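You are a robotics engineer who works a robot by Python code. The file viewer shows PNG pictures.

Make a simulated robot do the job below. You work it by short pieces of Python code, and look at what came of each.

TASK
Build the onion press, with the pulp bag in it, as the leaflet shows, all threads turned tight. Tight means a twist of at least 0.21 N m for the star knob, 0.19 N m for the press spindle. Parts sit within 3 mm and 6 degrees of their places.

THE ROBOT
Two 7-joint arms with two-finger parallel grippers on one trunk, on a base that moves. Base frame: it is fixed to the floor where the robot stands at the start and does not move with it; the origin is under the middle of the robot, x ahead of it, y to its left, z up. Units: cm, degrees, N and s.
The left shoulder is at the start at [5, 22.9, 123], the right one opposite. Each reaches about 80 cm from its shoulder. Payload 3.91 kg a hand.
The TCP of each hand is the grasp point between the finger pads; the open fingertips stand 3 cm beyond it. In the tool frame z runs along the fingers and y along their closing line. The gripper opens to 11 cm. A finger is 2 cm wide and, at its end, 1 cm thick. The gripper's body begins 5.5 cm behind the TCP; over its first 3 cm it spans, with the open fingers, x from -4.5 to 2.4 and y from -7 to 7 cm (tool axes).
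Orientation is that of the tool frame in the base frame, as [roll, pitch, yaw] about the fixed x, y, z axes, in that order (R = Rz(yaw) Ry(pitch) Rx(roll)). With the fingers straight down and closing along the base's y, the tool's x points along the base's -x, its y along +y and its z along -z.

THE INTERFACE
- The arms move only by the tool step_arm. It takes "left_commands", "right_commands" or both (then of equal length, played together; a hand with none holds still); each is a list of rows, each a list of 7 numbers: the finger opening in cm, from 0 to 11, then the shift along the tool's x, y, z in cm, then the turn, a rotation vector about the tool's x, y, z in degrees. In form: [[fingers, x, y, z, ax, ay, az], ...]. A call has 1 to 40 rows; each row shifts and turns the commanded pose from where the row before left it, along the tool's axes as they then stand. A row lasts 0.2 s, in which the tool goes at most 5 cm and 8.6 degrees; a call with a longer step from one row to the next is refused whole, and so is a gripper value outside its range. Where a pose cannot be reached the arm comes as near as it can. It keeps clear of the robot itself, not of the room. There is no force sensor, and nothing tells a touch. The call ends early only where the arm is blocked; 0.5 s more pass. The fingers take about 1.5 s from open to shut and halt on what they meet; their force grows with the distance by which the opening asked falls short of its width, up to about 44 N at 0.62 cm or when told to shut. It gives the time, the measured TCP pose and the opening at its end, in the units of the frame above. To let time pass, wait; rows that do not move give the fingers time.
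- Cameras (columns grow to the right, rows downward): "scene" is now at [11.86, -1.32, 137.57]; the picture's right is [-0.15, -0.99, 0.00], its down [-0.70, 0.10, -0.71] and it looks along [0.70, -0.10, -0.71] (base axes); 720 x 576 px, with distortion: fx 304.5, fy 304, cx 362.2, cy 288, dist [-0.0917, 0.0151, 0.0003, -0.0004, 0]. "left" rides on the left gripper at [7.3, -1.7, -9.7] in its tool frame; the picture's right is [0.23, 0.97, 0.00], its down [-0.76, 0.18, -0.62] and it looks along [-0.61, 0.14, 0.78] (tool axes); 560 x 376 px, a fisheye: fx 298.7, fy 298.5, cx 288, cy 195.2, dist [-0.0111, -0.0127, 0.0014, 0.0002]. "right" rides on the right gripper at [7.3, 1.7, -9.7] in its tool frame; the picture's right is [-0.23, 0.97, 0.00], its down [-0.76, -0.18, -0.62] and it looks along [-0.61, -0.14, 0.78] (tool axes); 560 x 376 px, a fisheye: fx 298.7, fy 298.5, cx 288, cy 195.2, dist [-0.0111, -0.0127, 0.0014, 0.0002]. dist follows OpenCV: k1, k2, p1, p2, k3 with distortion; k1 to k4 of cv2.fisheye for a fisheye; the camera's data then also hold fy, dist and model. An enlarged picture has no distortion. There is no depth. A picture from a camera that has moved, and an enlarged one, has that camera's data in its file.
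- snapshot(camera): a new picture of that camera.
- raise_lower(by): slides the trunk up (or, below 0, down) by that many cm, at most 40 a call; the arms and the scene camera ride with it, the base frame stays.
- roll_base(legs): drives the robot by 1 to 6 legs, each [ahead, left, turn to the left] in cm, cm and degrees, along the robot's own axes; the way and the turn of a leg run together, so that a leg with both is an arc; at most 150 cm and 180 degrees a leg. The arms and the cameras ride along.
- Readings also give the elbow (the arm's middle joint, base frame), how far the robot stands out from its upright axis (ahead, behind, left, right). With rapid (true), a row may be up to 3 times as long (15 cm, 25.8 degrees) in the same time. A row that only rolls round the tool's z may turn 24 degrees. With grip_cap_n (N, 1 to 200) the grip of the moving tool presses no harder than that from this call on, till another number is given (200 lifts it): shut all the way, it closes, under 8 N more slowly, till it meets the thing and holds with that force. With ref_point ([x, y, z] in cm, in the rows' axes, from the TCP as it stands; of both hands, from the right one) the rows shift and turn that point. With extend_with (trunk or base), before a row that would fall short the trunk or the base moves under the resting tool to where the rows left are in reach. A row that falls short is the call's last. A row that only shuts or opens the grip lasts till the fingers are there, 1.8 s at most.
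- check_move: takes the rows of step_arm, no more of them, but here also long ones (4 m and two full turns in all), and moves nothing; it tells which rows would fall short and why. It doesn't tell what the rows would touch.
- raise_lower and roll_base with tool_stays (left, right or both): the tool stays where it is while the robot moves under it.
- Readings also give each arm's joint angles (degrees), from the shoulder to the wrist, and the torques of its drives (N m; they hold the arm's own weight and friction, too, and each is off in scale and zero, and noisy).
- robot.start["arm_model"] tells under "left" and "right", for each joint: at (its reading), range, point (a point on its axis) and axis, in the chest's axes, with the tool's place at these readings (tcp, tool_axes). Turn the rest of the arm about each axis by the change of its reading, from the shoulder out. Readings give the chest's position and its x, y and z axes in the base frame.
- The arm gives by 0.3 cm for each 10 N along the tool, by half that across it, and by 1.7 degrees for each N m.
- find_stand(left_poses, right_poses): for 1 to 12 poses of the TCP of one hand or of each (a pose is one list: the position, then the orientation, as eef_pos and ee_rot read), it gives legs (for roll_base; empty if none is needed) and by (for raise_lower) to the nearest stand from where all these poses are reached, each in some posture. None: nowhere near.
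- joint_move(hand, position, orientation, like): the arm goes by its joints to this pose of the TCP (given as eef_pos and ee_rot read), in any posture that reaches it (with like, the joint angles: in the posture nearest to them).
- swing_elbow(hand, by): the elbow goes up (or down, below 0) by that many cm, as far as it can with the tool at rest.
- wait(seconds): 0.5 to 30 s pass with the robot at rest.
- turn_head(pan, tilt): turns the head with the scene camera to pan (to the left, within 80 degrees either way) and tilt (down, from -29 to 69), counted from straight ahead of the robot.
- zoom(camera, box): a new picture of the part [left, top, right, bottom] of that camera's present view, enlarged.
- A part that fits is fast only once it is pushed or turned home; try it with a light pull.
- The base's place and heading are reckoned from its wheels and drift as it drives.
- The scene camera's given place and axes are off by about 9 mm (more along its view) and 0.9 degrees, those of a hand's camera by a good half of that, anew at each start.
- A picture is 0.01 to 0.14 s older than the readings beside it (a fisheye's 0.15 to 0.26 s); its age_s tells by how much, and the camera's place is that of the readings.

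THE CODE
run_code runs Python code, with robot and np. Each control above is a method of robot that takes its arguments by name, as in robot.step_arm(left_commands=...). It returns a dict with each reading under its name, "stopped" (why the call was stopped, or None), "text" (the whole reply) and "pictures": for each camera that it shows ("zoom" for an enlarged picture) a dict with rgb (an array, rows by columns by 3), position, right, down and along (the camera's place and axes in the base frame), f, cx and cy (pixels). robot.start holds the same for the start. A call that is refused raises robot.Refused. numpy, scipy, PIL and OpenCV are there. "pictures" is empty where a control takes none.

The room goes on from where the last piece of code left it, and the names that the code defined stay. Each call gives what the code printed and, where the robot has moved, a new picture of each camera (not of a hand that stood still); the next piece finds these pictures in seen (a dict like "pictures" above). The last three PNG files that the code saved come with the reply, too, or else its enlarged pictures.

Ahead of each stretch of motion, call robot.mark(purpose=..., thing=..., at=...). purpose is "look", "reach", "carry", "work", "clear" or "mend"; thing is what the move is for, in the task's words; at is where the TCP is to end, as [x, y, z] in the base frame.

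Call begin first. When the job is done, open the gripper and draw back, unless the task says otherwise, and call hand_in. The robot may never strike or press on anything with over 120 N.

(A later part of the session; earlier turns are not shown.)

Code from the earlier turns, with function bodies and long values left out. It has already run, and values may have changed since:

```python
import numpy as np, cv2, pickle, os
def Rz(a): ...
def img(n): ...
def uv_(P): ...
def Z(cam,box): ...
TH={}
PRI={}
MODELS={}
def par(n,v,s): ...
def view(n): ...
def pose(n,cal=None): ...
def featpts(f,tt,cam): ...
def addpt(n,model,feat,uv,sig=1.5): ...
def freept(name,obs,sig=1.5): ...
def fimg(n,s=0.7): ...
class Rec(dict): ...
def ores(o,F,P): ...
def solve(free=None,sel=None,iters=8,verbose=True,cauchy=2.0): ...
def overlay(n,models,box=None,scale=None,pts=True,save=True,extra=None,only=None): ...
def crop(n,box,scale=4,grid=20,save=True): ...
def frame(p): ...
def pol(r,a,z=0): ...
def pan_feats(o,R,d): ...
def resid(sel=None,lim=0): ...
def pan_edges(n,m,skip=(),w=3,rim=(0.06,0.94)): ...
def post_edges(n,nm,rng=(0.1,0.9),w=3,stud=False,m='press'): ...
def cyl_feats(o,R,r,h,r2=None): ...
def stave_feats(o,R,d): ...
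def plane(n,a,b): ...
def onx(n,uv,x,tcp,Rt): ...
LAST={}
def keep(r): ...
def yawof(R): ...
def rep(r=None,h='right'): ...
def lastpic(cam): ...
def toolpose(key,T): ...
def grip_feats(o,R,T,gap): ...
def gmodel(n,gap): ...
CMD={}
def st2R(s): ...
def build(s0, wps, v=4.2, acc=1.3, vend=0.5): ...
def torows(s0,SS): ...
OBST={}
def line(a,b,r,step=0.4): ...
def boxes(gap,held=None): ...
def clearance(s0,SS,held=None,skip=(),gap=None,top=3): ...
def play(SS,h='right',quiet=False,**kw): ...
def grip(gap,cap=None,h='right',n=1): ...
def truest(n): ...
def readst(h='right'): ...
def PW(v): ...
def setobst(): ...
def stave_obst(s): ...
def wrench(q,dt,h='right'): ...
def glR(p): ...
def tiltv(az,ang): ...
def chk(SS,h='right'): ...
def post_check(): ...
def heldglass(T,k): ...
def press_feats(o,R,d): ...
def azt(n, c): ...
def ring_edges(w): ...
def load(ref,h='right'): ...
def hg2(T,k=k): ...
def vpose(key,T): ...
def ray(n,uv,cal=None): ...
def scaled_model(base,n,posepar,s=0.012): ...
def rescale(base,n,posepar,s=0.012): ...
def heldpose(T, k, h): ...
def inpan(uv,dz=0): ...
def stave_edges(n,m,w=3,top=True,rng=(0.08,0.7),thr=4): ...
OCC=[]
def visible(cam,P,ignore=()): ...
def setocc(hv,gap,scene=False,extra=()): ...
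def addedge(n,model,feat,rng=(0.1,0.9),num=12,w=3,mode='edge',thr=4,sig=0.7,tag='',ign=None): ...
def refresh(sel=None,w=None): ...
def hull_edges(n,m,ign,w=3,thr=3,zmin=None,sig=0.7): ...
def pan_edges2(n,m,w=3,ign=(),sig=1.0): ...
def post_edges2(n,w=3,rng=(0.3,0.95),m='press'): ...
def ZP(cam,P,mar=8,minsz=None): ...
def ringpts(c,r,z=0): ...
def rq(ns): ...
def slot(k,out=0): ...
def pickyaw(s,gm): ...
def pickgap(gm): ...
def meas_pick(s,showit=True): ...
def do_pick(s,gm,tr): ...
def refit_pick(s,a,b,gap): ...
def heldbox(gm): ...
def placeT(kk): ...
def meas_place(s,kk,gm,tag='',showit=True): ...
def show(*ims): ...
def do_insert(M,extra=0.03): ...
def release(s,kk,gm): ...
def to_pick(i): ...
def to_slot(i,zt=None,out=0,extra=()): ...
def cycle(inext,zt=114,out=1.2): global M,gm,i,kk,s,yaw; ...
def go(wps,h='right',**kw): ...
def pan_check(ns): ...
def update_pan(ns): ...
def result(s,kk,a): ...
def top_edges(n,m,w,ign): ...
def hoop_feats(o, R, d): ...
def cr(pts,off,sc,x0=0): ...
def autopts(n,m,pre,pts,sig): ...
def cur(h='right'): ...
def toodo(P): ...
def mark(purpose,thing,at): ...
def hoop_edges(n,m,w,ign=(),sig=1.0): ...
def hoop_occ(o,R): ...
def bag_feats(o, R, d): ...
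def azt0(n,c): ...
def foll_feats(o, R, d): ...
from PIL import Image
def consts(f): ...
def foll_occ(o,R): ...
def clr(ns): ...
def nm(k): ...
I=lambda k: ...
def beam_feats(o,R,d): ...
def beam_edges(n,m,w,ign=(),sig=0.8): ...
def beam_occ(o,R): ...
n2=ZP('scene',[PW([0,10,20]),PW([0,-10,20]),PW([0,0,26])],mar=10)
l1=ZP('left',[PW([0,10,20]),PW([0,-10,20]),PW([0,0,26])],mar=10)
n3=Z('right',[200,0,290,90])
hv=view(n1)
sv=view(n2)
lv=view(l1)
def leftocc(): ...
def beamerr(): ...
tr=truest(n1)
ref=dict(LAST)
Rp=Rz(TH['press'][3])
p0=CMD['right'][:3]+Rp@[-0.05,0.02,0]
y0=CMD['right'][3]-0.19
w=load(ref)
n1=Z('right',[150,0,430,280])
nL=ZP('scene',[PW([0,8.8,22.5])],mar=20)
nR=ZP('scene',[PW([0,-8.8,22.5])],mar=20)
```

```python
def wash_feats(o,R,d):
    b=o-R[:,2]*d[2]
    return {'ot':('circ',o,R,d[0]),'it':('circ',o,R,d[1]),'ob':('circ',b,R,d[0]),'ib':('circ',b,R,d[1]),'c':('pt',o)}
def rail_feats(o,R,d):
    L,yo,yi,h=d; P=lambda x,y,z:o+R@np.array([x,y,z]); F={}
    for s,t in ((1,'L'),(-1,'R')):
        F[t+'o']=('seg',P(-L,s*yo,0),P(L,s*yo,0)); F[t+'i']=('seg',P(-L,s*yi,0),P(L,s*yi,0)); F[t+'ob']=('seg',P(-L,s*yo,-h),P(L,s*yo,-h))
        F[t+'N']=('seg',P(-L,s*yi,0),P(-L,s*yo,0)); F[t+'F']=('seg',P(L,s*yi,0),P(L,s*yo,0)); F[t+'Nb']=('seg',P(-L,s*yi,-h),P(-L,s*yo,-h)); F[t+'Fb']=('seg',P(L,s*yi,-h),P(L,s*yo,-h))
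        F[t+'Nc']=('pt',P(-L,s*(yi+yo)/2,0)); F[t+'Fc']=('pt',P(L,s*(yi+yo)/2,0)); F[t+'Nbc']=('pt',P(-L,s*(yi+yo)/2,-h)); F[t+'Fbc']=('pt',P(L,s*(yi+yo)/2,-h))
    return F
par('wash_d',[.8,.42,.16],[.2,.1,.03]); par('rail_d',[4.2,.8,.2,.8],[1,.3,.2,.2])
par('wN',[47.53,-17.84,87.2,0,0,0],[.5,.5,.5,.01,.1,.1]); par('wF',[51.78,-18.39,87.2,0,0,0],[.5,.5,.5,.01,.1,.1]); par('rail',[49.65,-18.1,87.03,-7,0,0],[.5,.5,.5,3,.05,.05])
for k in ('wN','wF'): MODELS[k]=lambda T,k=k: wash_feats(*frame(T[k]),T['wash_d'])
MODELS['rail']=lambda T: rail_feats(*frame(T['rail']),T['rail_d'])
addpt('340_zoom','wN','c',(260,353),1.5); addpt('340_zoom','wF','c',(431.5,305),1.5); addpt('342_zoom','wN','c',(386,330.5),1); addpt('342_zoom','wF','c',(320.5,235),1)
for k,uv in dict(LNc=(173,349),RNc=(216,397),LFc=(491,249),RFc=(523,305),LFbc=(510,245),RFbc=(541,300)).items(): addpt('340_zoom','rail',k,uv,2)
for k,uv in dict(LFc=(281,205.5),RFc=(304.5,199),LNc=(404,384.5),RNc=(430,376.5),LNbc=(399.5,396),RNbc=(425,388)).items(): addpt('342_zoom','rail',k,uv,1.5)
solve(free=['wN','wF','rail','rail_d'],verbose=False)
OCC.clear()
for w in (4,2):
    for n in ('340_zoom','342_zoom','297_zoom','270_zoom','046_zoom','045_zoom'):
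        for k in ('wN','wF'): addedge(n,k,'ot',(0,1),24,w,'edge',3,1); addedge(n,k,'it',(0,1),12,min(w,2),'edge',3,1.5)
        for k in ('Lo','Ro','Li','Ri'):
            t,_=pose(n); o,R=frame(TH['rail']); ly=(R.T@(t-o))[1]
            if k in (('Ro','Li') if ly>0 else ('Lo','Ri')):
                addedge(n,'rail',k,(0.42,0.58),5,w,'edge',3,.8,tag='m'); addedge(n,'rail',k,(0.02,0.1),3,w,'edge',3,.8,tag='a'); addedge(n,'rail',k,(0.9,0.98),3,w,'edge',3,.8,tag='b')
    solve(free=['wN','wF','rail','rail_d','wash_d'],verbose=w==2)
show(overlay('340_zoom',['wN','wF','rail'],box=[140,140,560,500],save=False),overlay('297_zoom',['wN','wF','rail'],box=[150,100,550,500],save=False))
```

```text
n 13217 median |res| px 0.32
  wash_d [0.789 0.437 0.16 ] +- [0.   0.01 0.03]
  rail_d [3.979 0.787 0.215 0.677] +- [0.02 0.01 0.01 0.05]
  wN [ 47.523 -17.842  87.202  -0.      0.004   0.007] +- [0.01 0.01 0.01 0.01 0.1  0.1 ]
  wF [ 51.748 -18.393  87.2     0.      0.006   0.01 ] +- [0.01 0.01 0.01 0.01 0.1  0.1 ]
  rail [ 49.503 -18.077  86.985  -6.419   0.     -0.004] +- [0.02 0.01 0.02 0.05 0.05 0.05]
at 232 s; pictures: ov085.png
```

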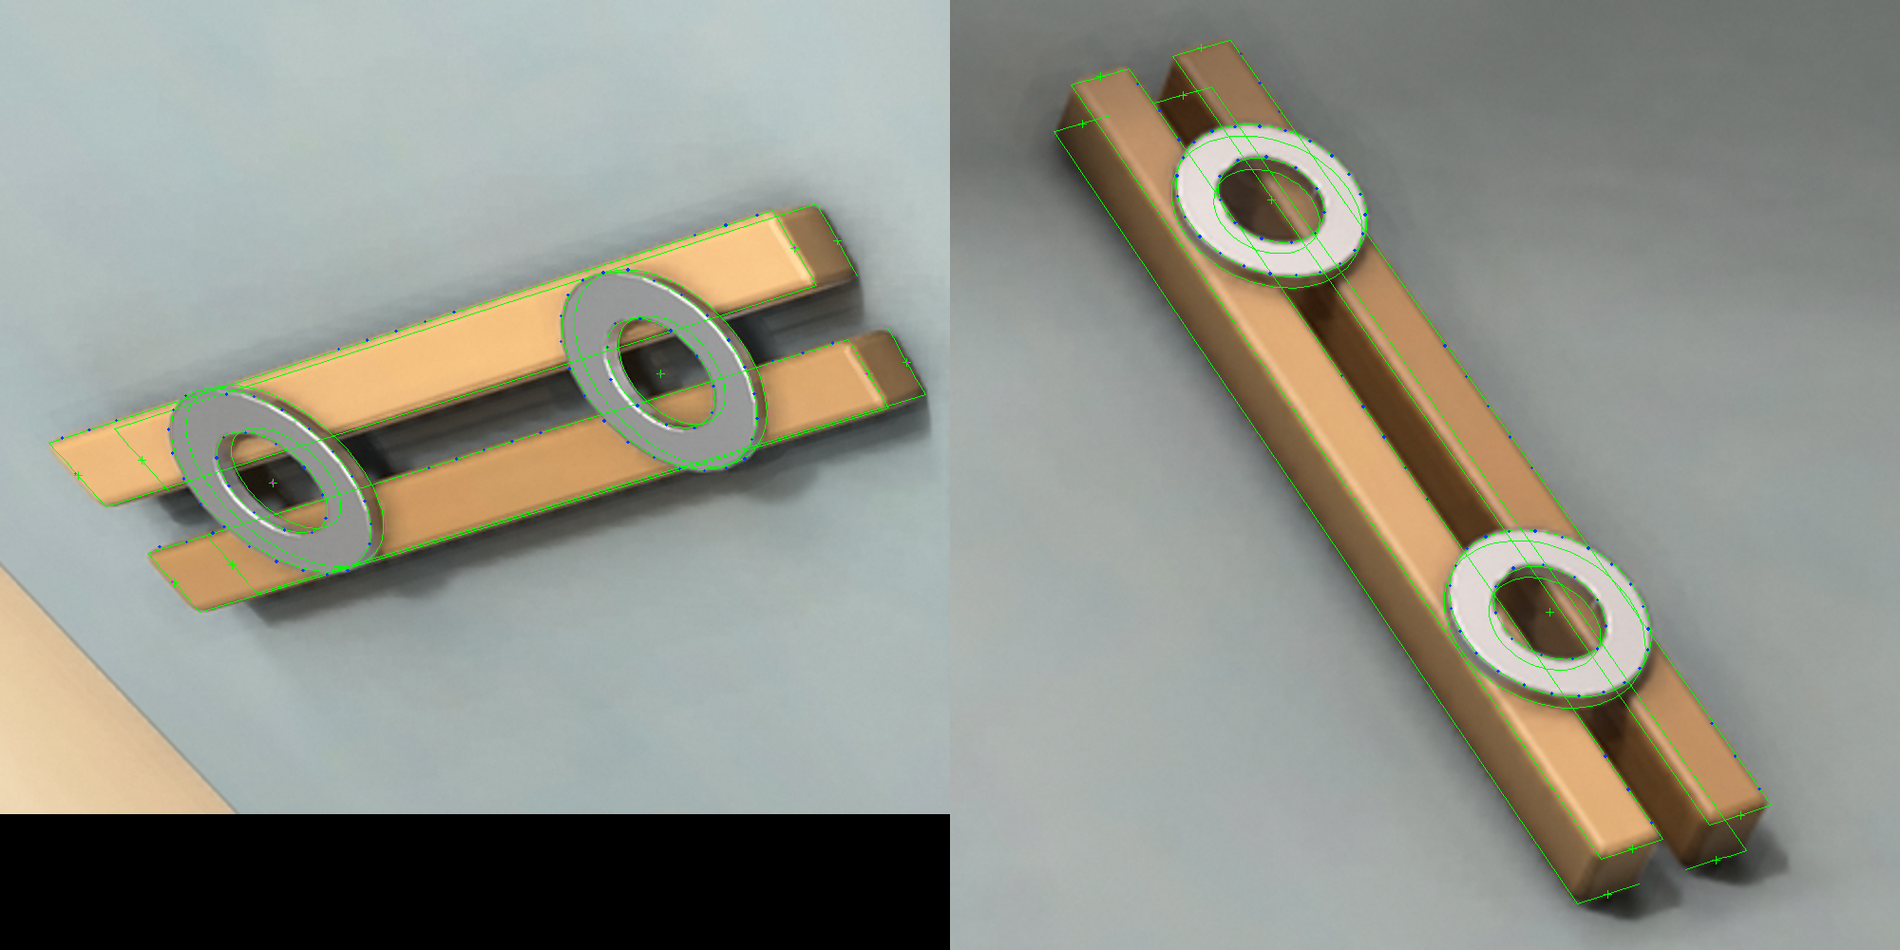

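```python
P=TH['press']; zt=P[2]+TH['press_d'][10]+1.39
def beam_obst():
    pts=[]
    for y in np.linspace(-10.1,10.1,41):
        for x in (-1.2,-0.6,0,0.6,1.2):
            for z in (0.3,1.1): pts.append(np.r_[PW([x,y,zt-P[2]-z]),0.3])
    for a in np.linspace(0,2*np.pi,12,endpoint=False): pts.append(np.r_[PW([np.cos(a),np.sin(a),zt-P[2]+.5]),0.3])
    return np.array(pts)
OBST['beamP']=beam_obst()
c=CMD['right'].copy(); w=TH['wF']
mark('clear','crossbeam',[c[0],c[1],113])
grip(4.4)
mark('reach','washer',[w[0],w[1],90])
wp=[dict(p=[c[0],c[1],113.8],b=1.5),dict(p=[63,17,114],b=5,gap=3.6),dict(p=[w[0]+.5,w[1]+3,97],yaw=-96.42,gap=2.7,b=3),dict(p=[w[0]+.1,w[1]+.05,90.95])]
go(wp,minc=0.4)
n1=Z('right',[235,95,325,185]); n2=ZP('scene',[w[:3],w[:3]+[0,0,3]],mar=15); n3=Z('right',[150,0,430,280])
nb=ZP('scene',[PW([0,11,20]),PW([0,-11,20]),PW([0,0,24])],mar=10)
show(*[Image.fromarray(img(n)) for n in (n1,n2,n3)]); show(Image.fromarray(img(nb)))
```

```text
t 233.1 pos [ 70.091  26.837 109.24 ] yaw -103.65 zaxis [ 0.002 -0.006 -1.   ] gap 4.35 q [92.3, 21.2, -83.5, 75.9, -89.9, 97.8, -3.5] tq [15.95, -0.5, 6.95, 0.43, 0.07, -0.05, -0.09] chest z 122.91 
rows 20 clearance [(('beamP', 'tip-'), (0.64, 1.0)), (('beamP', 'tip+'), (0.76, 1.0)), (('beamP', 'fing-'), (0.84, 0.0))]
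t 237.7 pos [ 51.862 -18.375  90.91 ] yaw -96.65 zaxis [-0.002 -0.003 -1.   ] gap 2.62 q [70.6, 110.0, -102.4, 125.2, -103.3, 61.5, -47.3] tq [1.48, 3.63, 5.63, 1.64, 0.0, -0.07, -0.02] chest z 122.28 
366_zoom right [235  95 325 185]
367_zoom scene [421. 282. 521. 382.]
368_zoom right [150   0 430 280]
369_zoom scene [113. 217. 272. 317.]
at 238 s; pictures: scene, right, ov086.png, ov087.png
```

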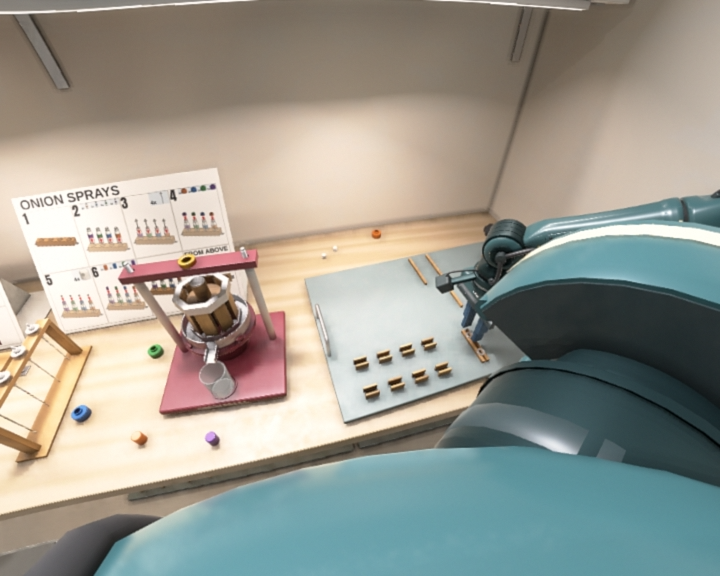

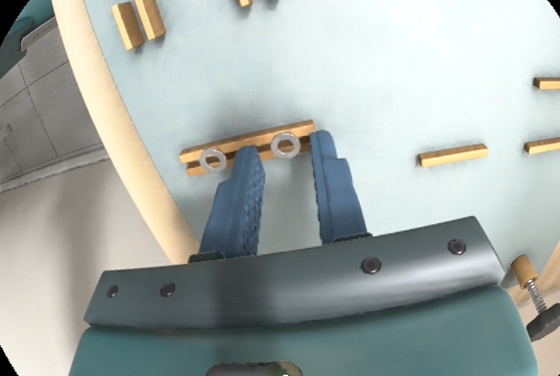

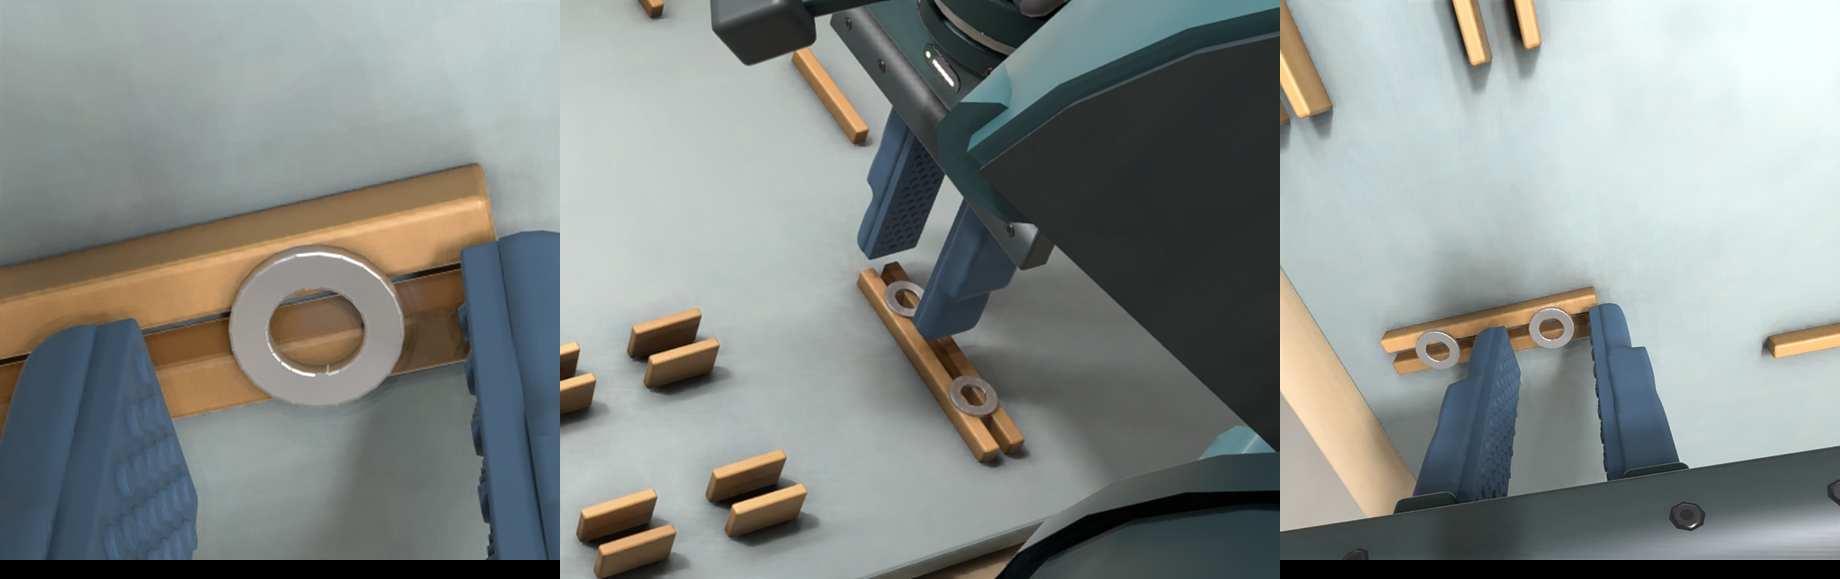

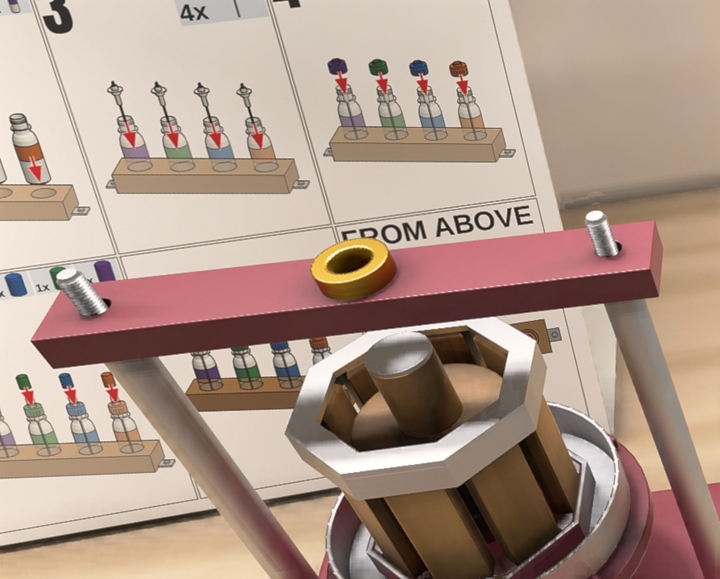

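```python
hv=view(n1); sv=view(n2); PRI[hv][1][:]=[.1]*6
par('beam1',[P[0],P[1],zt,P[3],0,0],[.3,.3,.3,1,1,1]); MODELS['beam1']=lambda T: beam_feats(*frame(T['beam1']),T['beam_d'])
def rail_edges(n,w,ws=('wN','wF')):
    t,_=pose(n); o,R=frame(TH['rail']); ly=(R.T@(t-o))[1]; N=0
    for k in (('Ro','Li') if ly>0 else ('Lo','Ri')):
        N+=addedge(n,'rail',k,(0.42,0.58),5,w,'edge',3,1.5,tag='m')+addedge(n,'rail',k,(0.02,0.1),3,w,'edge',3,1.5,tag='a')+addedge(n,'rail',k,(0.9,0.98),3,w,'edge',3,1.5,tag='b')
    for k in ws: N+=addedge(n,k,'ot',(0,1),24,w,'edge',3,1.5 if n==n1 else 1)+addedge(n,k,'it',(0,1),12,min(w,3),'edge',3,2)
    return N
gm=gmodel(n1,2.62); print(gm, list(MODELS[gm](TH).keys()))
for w in (10,4,2):
    clr([n1,n2,n3,nb]); setocc(hv,2.62); N=[rail_edges(n1,w*2 if w>2 else 3),rail_edges(n3,min(w,5))]
    setocc(hv,2.62,scene=True,extra=beam_occ(*frame(TH['beam1']))+hoop_occ(*frame(TH['hoop1']))+foll_occ(*frame(TH['foll1'])))
    N+=[rail_edges(n2,min(w,4)),beam_edges(nb,'beam1',min(w,4),ign=('beam',)),post_edges2(nb,min(w,4)),hoop_edges(nb,'hoop1',min(w,4),('hoop',))]
    solve(free=[hv,sv,'wN','wF','rail','beam1','wash_d'],verbose=w==2); print(N)
tr=truest(n1); print(tr,CMD['right'])
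show(overlay(n1,['wN','wF','rail',gm],save=False),overlay(n2,['wN','wF','rail',gm],box=[250,200,490,470],save=False))
```

```text
g_v366_right ['np', 'fp', 'ap', 'bp', 'tipp', 'nep', 'fep', 'nm', 'fm', 'am', 'bm', 'tipm', 'nem', 'fem']
[38, 84, 87, 99, 52, 79]
[42, 86, 87, 99, 51, 76]
n 13658 median |res| px 0.31
  wash_d [0.792 0.437 0.16 ] +- [0.   0.   0.03]
  wN [ 47.522 -17.842  87.202  -0.      0.003   0.008] +- [0.01 0.01 0.01 0.01 0.1  0.1 ]
  wF [ 51.747 -18.393  87.201   0.      0.005   0.011] +- [0.01 0.01 0.01 0.01 0.1  0.1 ]
  rail [ 49.503 -18.078  86.985  -6.425   0.001  -0.005] +- [0.01 0.   0.01 0.04 0.05 0.05]
  beam1 [ 70.107  26.845 107.852 -13.54   -0.099  -0.13 ] +- [0.12 0.02 0.08 0.32 0.24 0.35]
[41, 86, 87, 97, 51, 79]
[ 51.775 -18.439  90.94  -96.579  -0.242  -0.07 ] [ 51.848 -18.343  90.95  -96.42    0.      0.      2.7  ]
at 238 s; pictures: ov088.png
```

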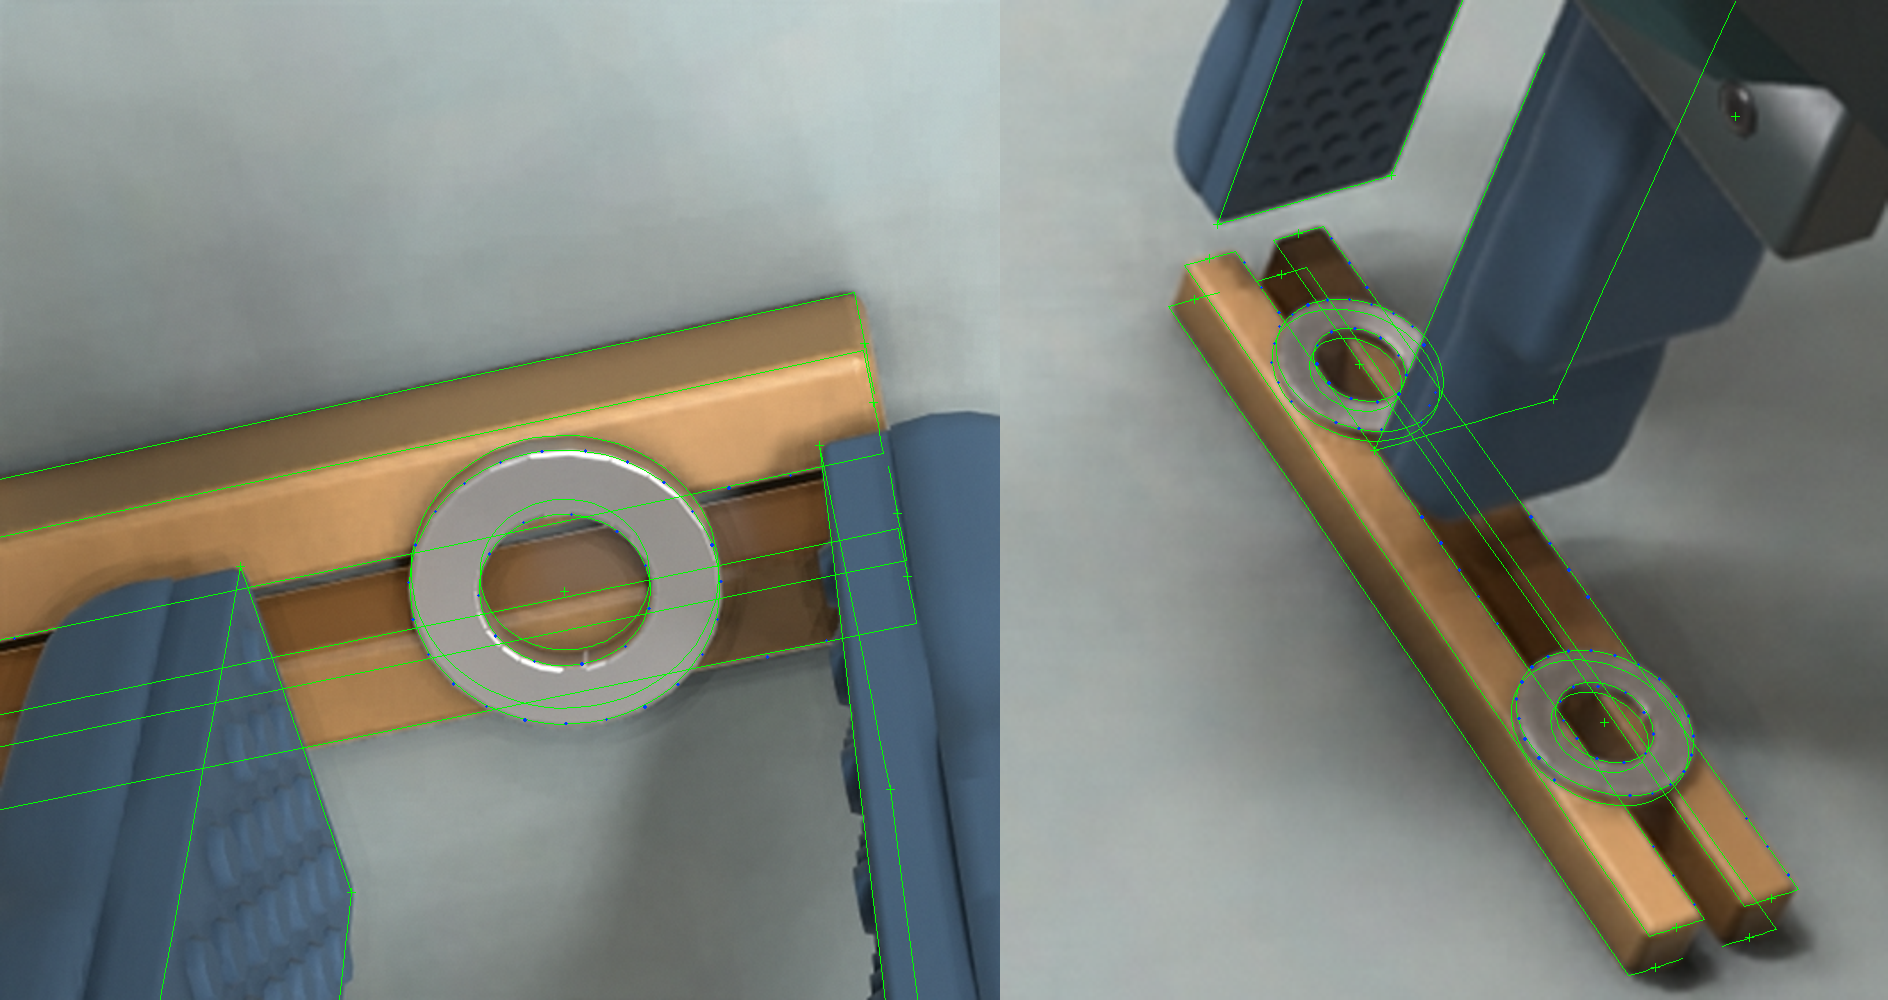

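```python
F=MODELS[gm](TH); print(F['tipp'][1:],F['tipm'][1:])
tipz=np.mean([F['tipp'][1][2],F['tipp'][2][2],F['tipm'][1][2],F['tipm'][2][2]])
ref=dict(LAST); w=TH['wF']; c=CMD['right'].copy()
tgt=np.array([c[0]+w[0]-tr[0],c[1]+w[1]-tr[1],c[2]-(tipz-87.0)-0.05])
go([dict(p=tgt)],v=0.5,check=False,settle=1); print(load(ref))
n1=Z('right',[235,95,325,185]); n2=ZP('scene',[w[:3],w[:3]+[0,0,3]],mar=15)
show(*[Image.fromarray(img(n)) for n in (n1,n2)])
```

```text
(array([ 53.29 , -17.646,  88.   ]), array([ 53.067, -19.58 ,  88.008])) (array([ 50.49 , -17.323,  87.995]), array([ 50.267, -19.257,  88.003]))
t 238.6 pos [ 51.762 -18.575  90.08 ] yaw -96.65 zaxis [-0.002 -0.003 -1.   ] gap 2.62 q [69.9, 108.9, -103.7, 124.4, -104.4, 59.7, -46.6] tq [1.05, 3.57, 5.09, 1.53, 0.04, -0.27, -0.11] chest z 122.29 
[ 0.732  0.607  2.495 -0.262  0.281 -0.095]
372_zoom right [235  95 325 185]
373_zoom scene [422. 280. 522. 380.]
at 239 s; pictures: scene, right, ov089.png
```

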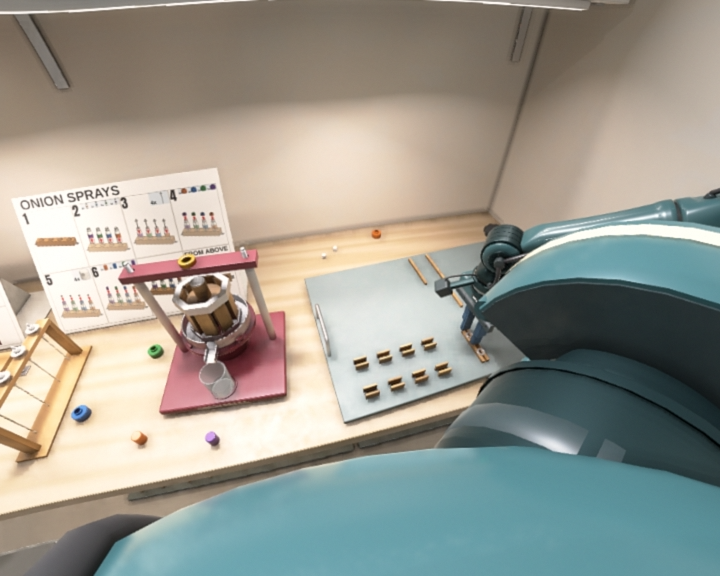

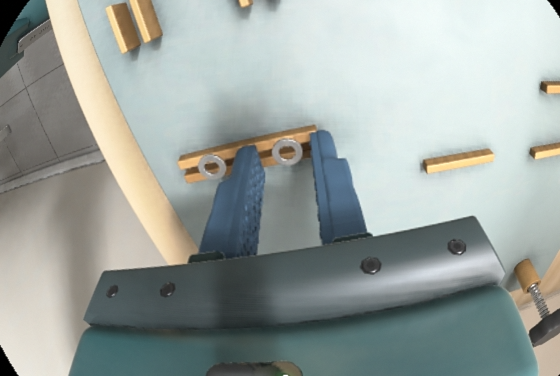

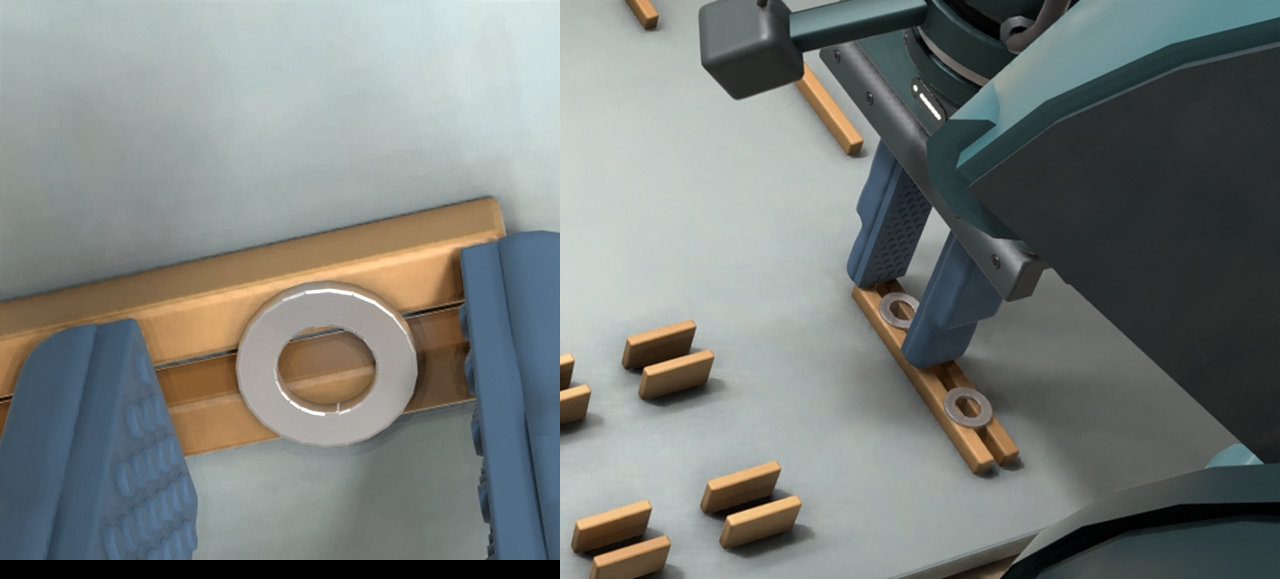

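```python
def wfit(n1,n2,gap,ws=('wN','wF'),ww=(10,4,2)):
    hv=view(n1); sv=view(n2); PRI[hv][1][:]=[.1]*6; gm=gmodel(n1,gap)
    for w in ww:
        clr([n1,n2]); setocc(hv,gap); rail_edges(n1,w*2 if w>2 else 3,ws)
        setocc(hv,gap,scene=True); rail_edges(n2,min(w,4),ws)
        if w<10: 
            addedge(n2,gm,'tipp',(0.1,0.9),8,3,'edge',3,.7,ign=('f+','f-','t+','t-')); 
        solve(free=[hv,sv],verbose=False,iters=4)
    F=MODELS[gm](TH); tz=[F['tipp'][1][2],F['tipp'][2][2],F['tipm'][1][2],F['tipm'][2][2]]
    tr=truest(n1); print('true',tr,'tips',np.round(tz,3)); return tr,gm
n1=Z('right',[235,95,325,185]); n2=ZP('scene',[w[:3],w[:3]+[0,0,3]],mar=15)
tr,gm=wfit(n1,n2,2.62)
show(overlay(n1,['wN','wF','rail',gm],save=False),overlay(n2,['wN','wF','rail',gm],box=[250,230,490,470],save=False))
```

```text
375_zoom right [235  95 325 185]
376_zoom scene [422. 280. 522. 380.]
true [ 51.67  -18.477  90.116 -96.652  -0.308   0.127] tips [87.169 87.18  87.173 87.184]
at 239 s; pictures: ov090.png
```

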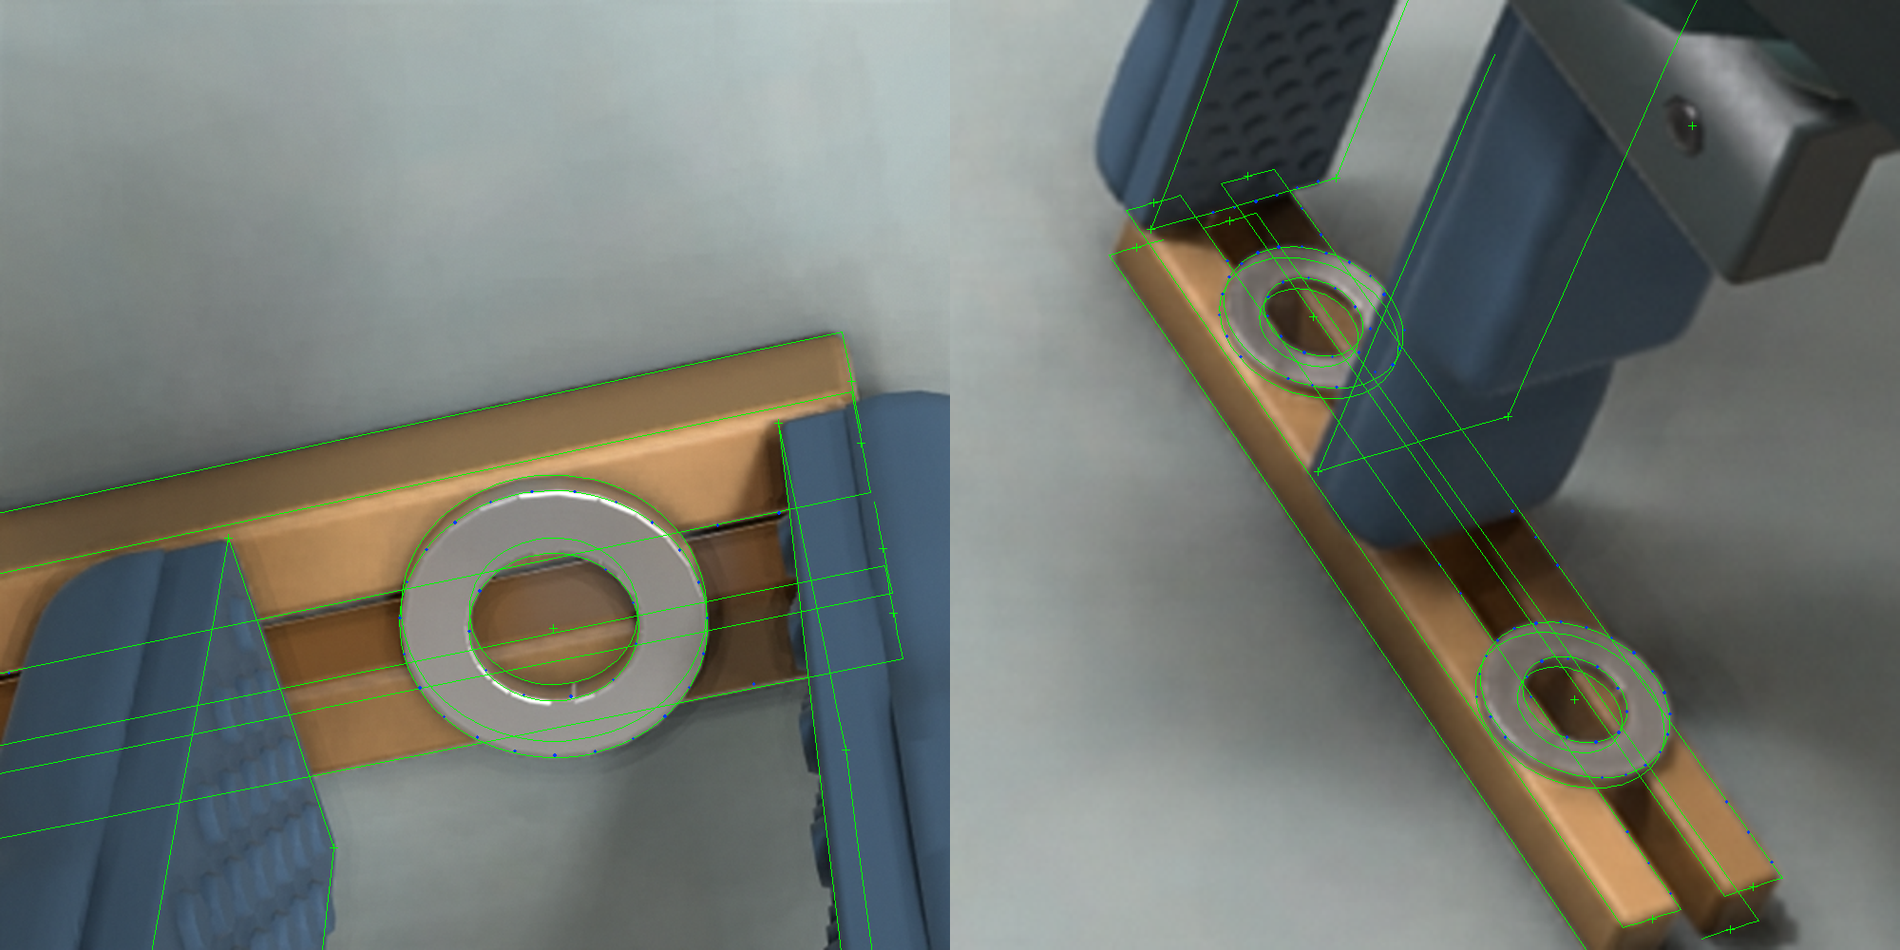

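```python
c=CMD['right'].copy()
go([dict(p=c[:3]+[0.03,0.03,-0.1])],v=0.5,check=False,settle=0,tol=0.6); print(load(ref))
grip(0,cap=12); print(load(ref))
n1=Z('right',[235,95,325,185]); n2=ZP('scene',[w[:3],w[:3]+[0,0,3]],mar=15)
tr,gm=wfit(n1,n2,LAST['right_gripper'] if 'right_gripper' in LAST else 1.6,ws=('wN',),ww=(6,4,2))
show(overlay(n1,['wN','wF','rail',gm],save=False),overlay(n2,['wN','wF','rail',gm],box=[250,230,490,470],save=False))
```

```text
t 238.9 pos [ 51.762 -18.575  90.08 ] yaw -96.75 zaxis [-0.    -0.004 -1.   ] gap 2.64 q [69.9, 108.9, -103.7, 124.5, -104.5, 59.7, -46.4] tq [0.85, 1.88, 4.9, 1.98, 0.03, -0.48, -0.04] chest z 122.29 
[-2.881 -2.319  6.583  0.306 -0.235 -0.04 ]
t 240.1 pos [ 51.823 -18.285  89.95 ] yaw -96.65 zaxis [-0.    -0.004 -1.   ] gap 1.45 q [69.8, 108.9, -103.6, 124.7, -104.6, 59.7, -46.2] tq [0.84, 3.21, 4.93, 1.45, -0.2, -0.47, 0.01] chest z 122.28 
[ 0.212 -0.456  5.182  0.222  0.456  0.014]
379_zoom right [235  95 325 185]
380_zoom scene [422. 280. 522. 380.]
true [ 51.676 -18.333  89.96  -96.576  -0.353  -0.005] tips [87.015 87.027 87.014 87.026]
at 240 s; pictures: scene, right, ov091.png
```

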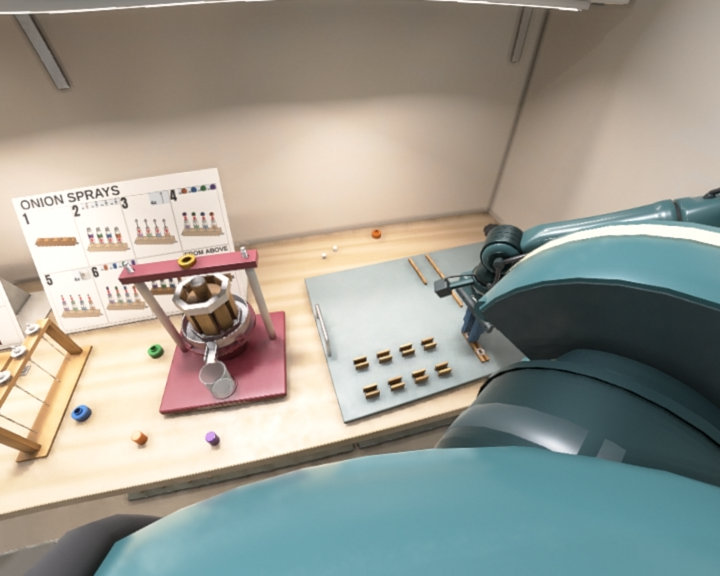

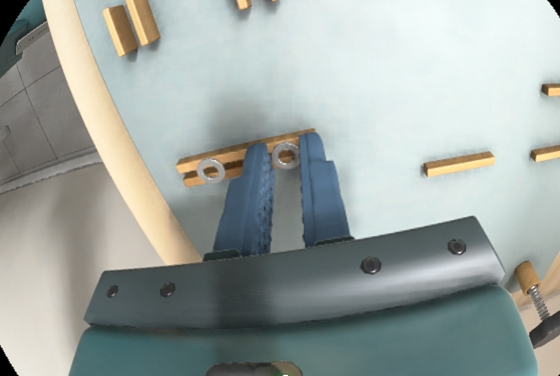

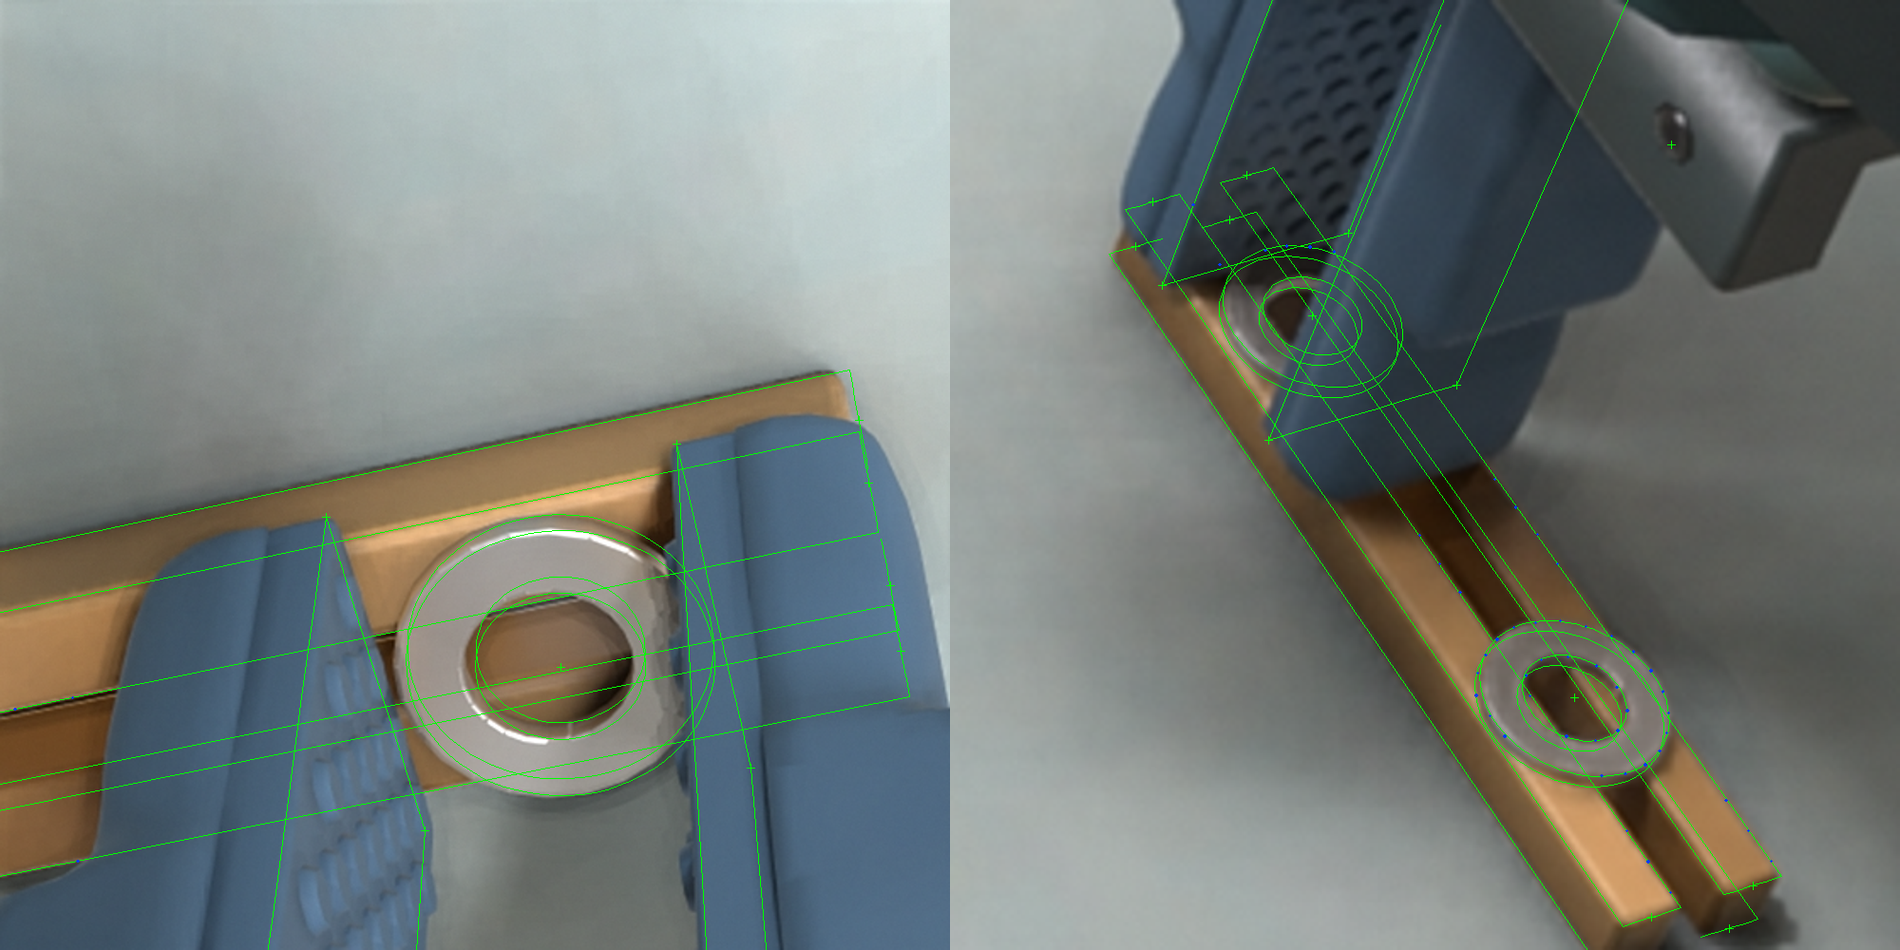

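```python
PL=PW([0,TH['press_d'][9],TH['press_d'][11]]); PR=PW([0,-TH['press_d'][9],TH['press_d'][11]]); print(PL,PR)
mark('carry','washer',[PL[0],PL[1],110.9])
c=CMD['right'].copy()
go([dict(p=c[:3]+[0,0,2.2])],v=1.0,check=False,settle=0); print(load(ref))
n1=Z('right',[235,95,325,185])
```

```text
[ 72.037  35.468 109.415] [ 67.916  18.343 109.415]
t 241.1 pos [ 51.793 -18.345  92.16 ] yaw -96.75 zaxis [ 0.001 -0.007 -1.   ] gap 1.46 q [71.7, 110.2, -103.0, 125.7, -103.7, 62.1, -47.0] tq [1.48, 3.27, 5.55, 1.55, 0.03, -0.11, -0.06] chest z 123.26 
[-1.182  0.186  1.04  -0.101 -0.201 -0.038]
383_zoom right [235  95 325 185]
at 241 s; pictures: scene, right, 383_zoom.png
```

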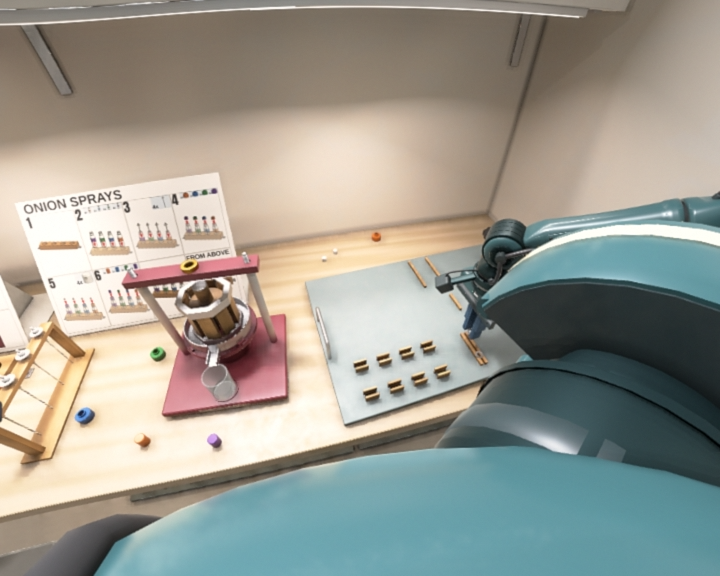

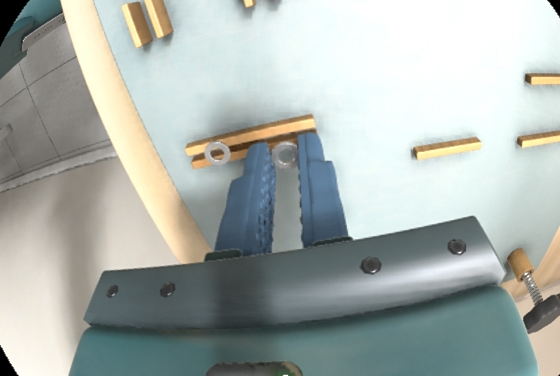

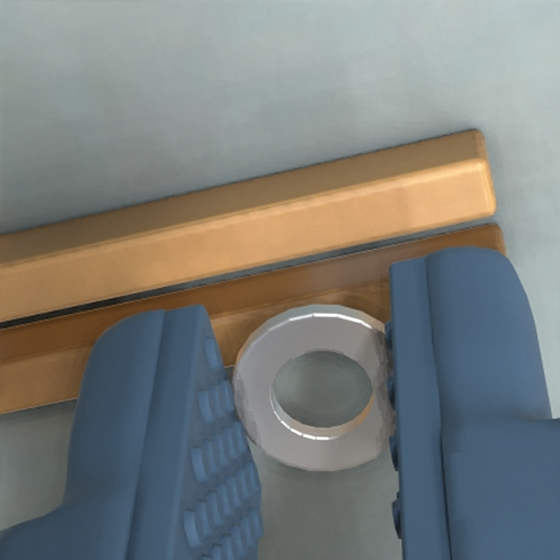

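```python
c=CMD['right'].copy()
wp=[dict(p=[c[0]+.5,c[1]+1.5,97],b=3),dict(p=[61,14,113.5],b=6,yaw=-103.5),dict(p=[PL[0]+.05,PL[1]-.05,114.2],b=0.9),dict(p=[PL[0]+.05,PL[1]-.05,113.0])]
go(wp,hgap=1.5,minc=0.3,v=3.8)
n1=Z('right',[235,95,325,185]); n2=ZP('scene',[PL],mar=15); n3=Z('right',[150,0,430,280])
show(*[Image.fromarray(img(n)) for n in (n1,n2,n3)])
```

```text
rows 21 clearance [(('postL', 'tip-'), (0.8, 21.0)), (('postL', 'tip+'), (0.88, 21.0)), (('beamP', 'tip+'), (2.05, 21.0))]
t 245.8 pos [ 72.183  35.262 112.92 ] yaw -103.65 zaxis [ 0. -0. -1.] gap 1.46 q [97.8, 0.8, -84.7, 45.5, -88.2, 99.3, -13.0] tq [16.22, 0.79, 5.09, 0.7, 0.0, -0.22, -0.01] chest z 122.65 
387_zoom right [235  95 325 185]
388_zoom scene [ 79. 219. 179. 319.]
389_zoom right [150   0 430 280]
at 246 s; pictures: scene, right, ov092.png
```

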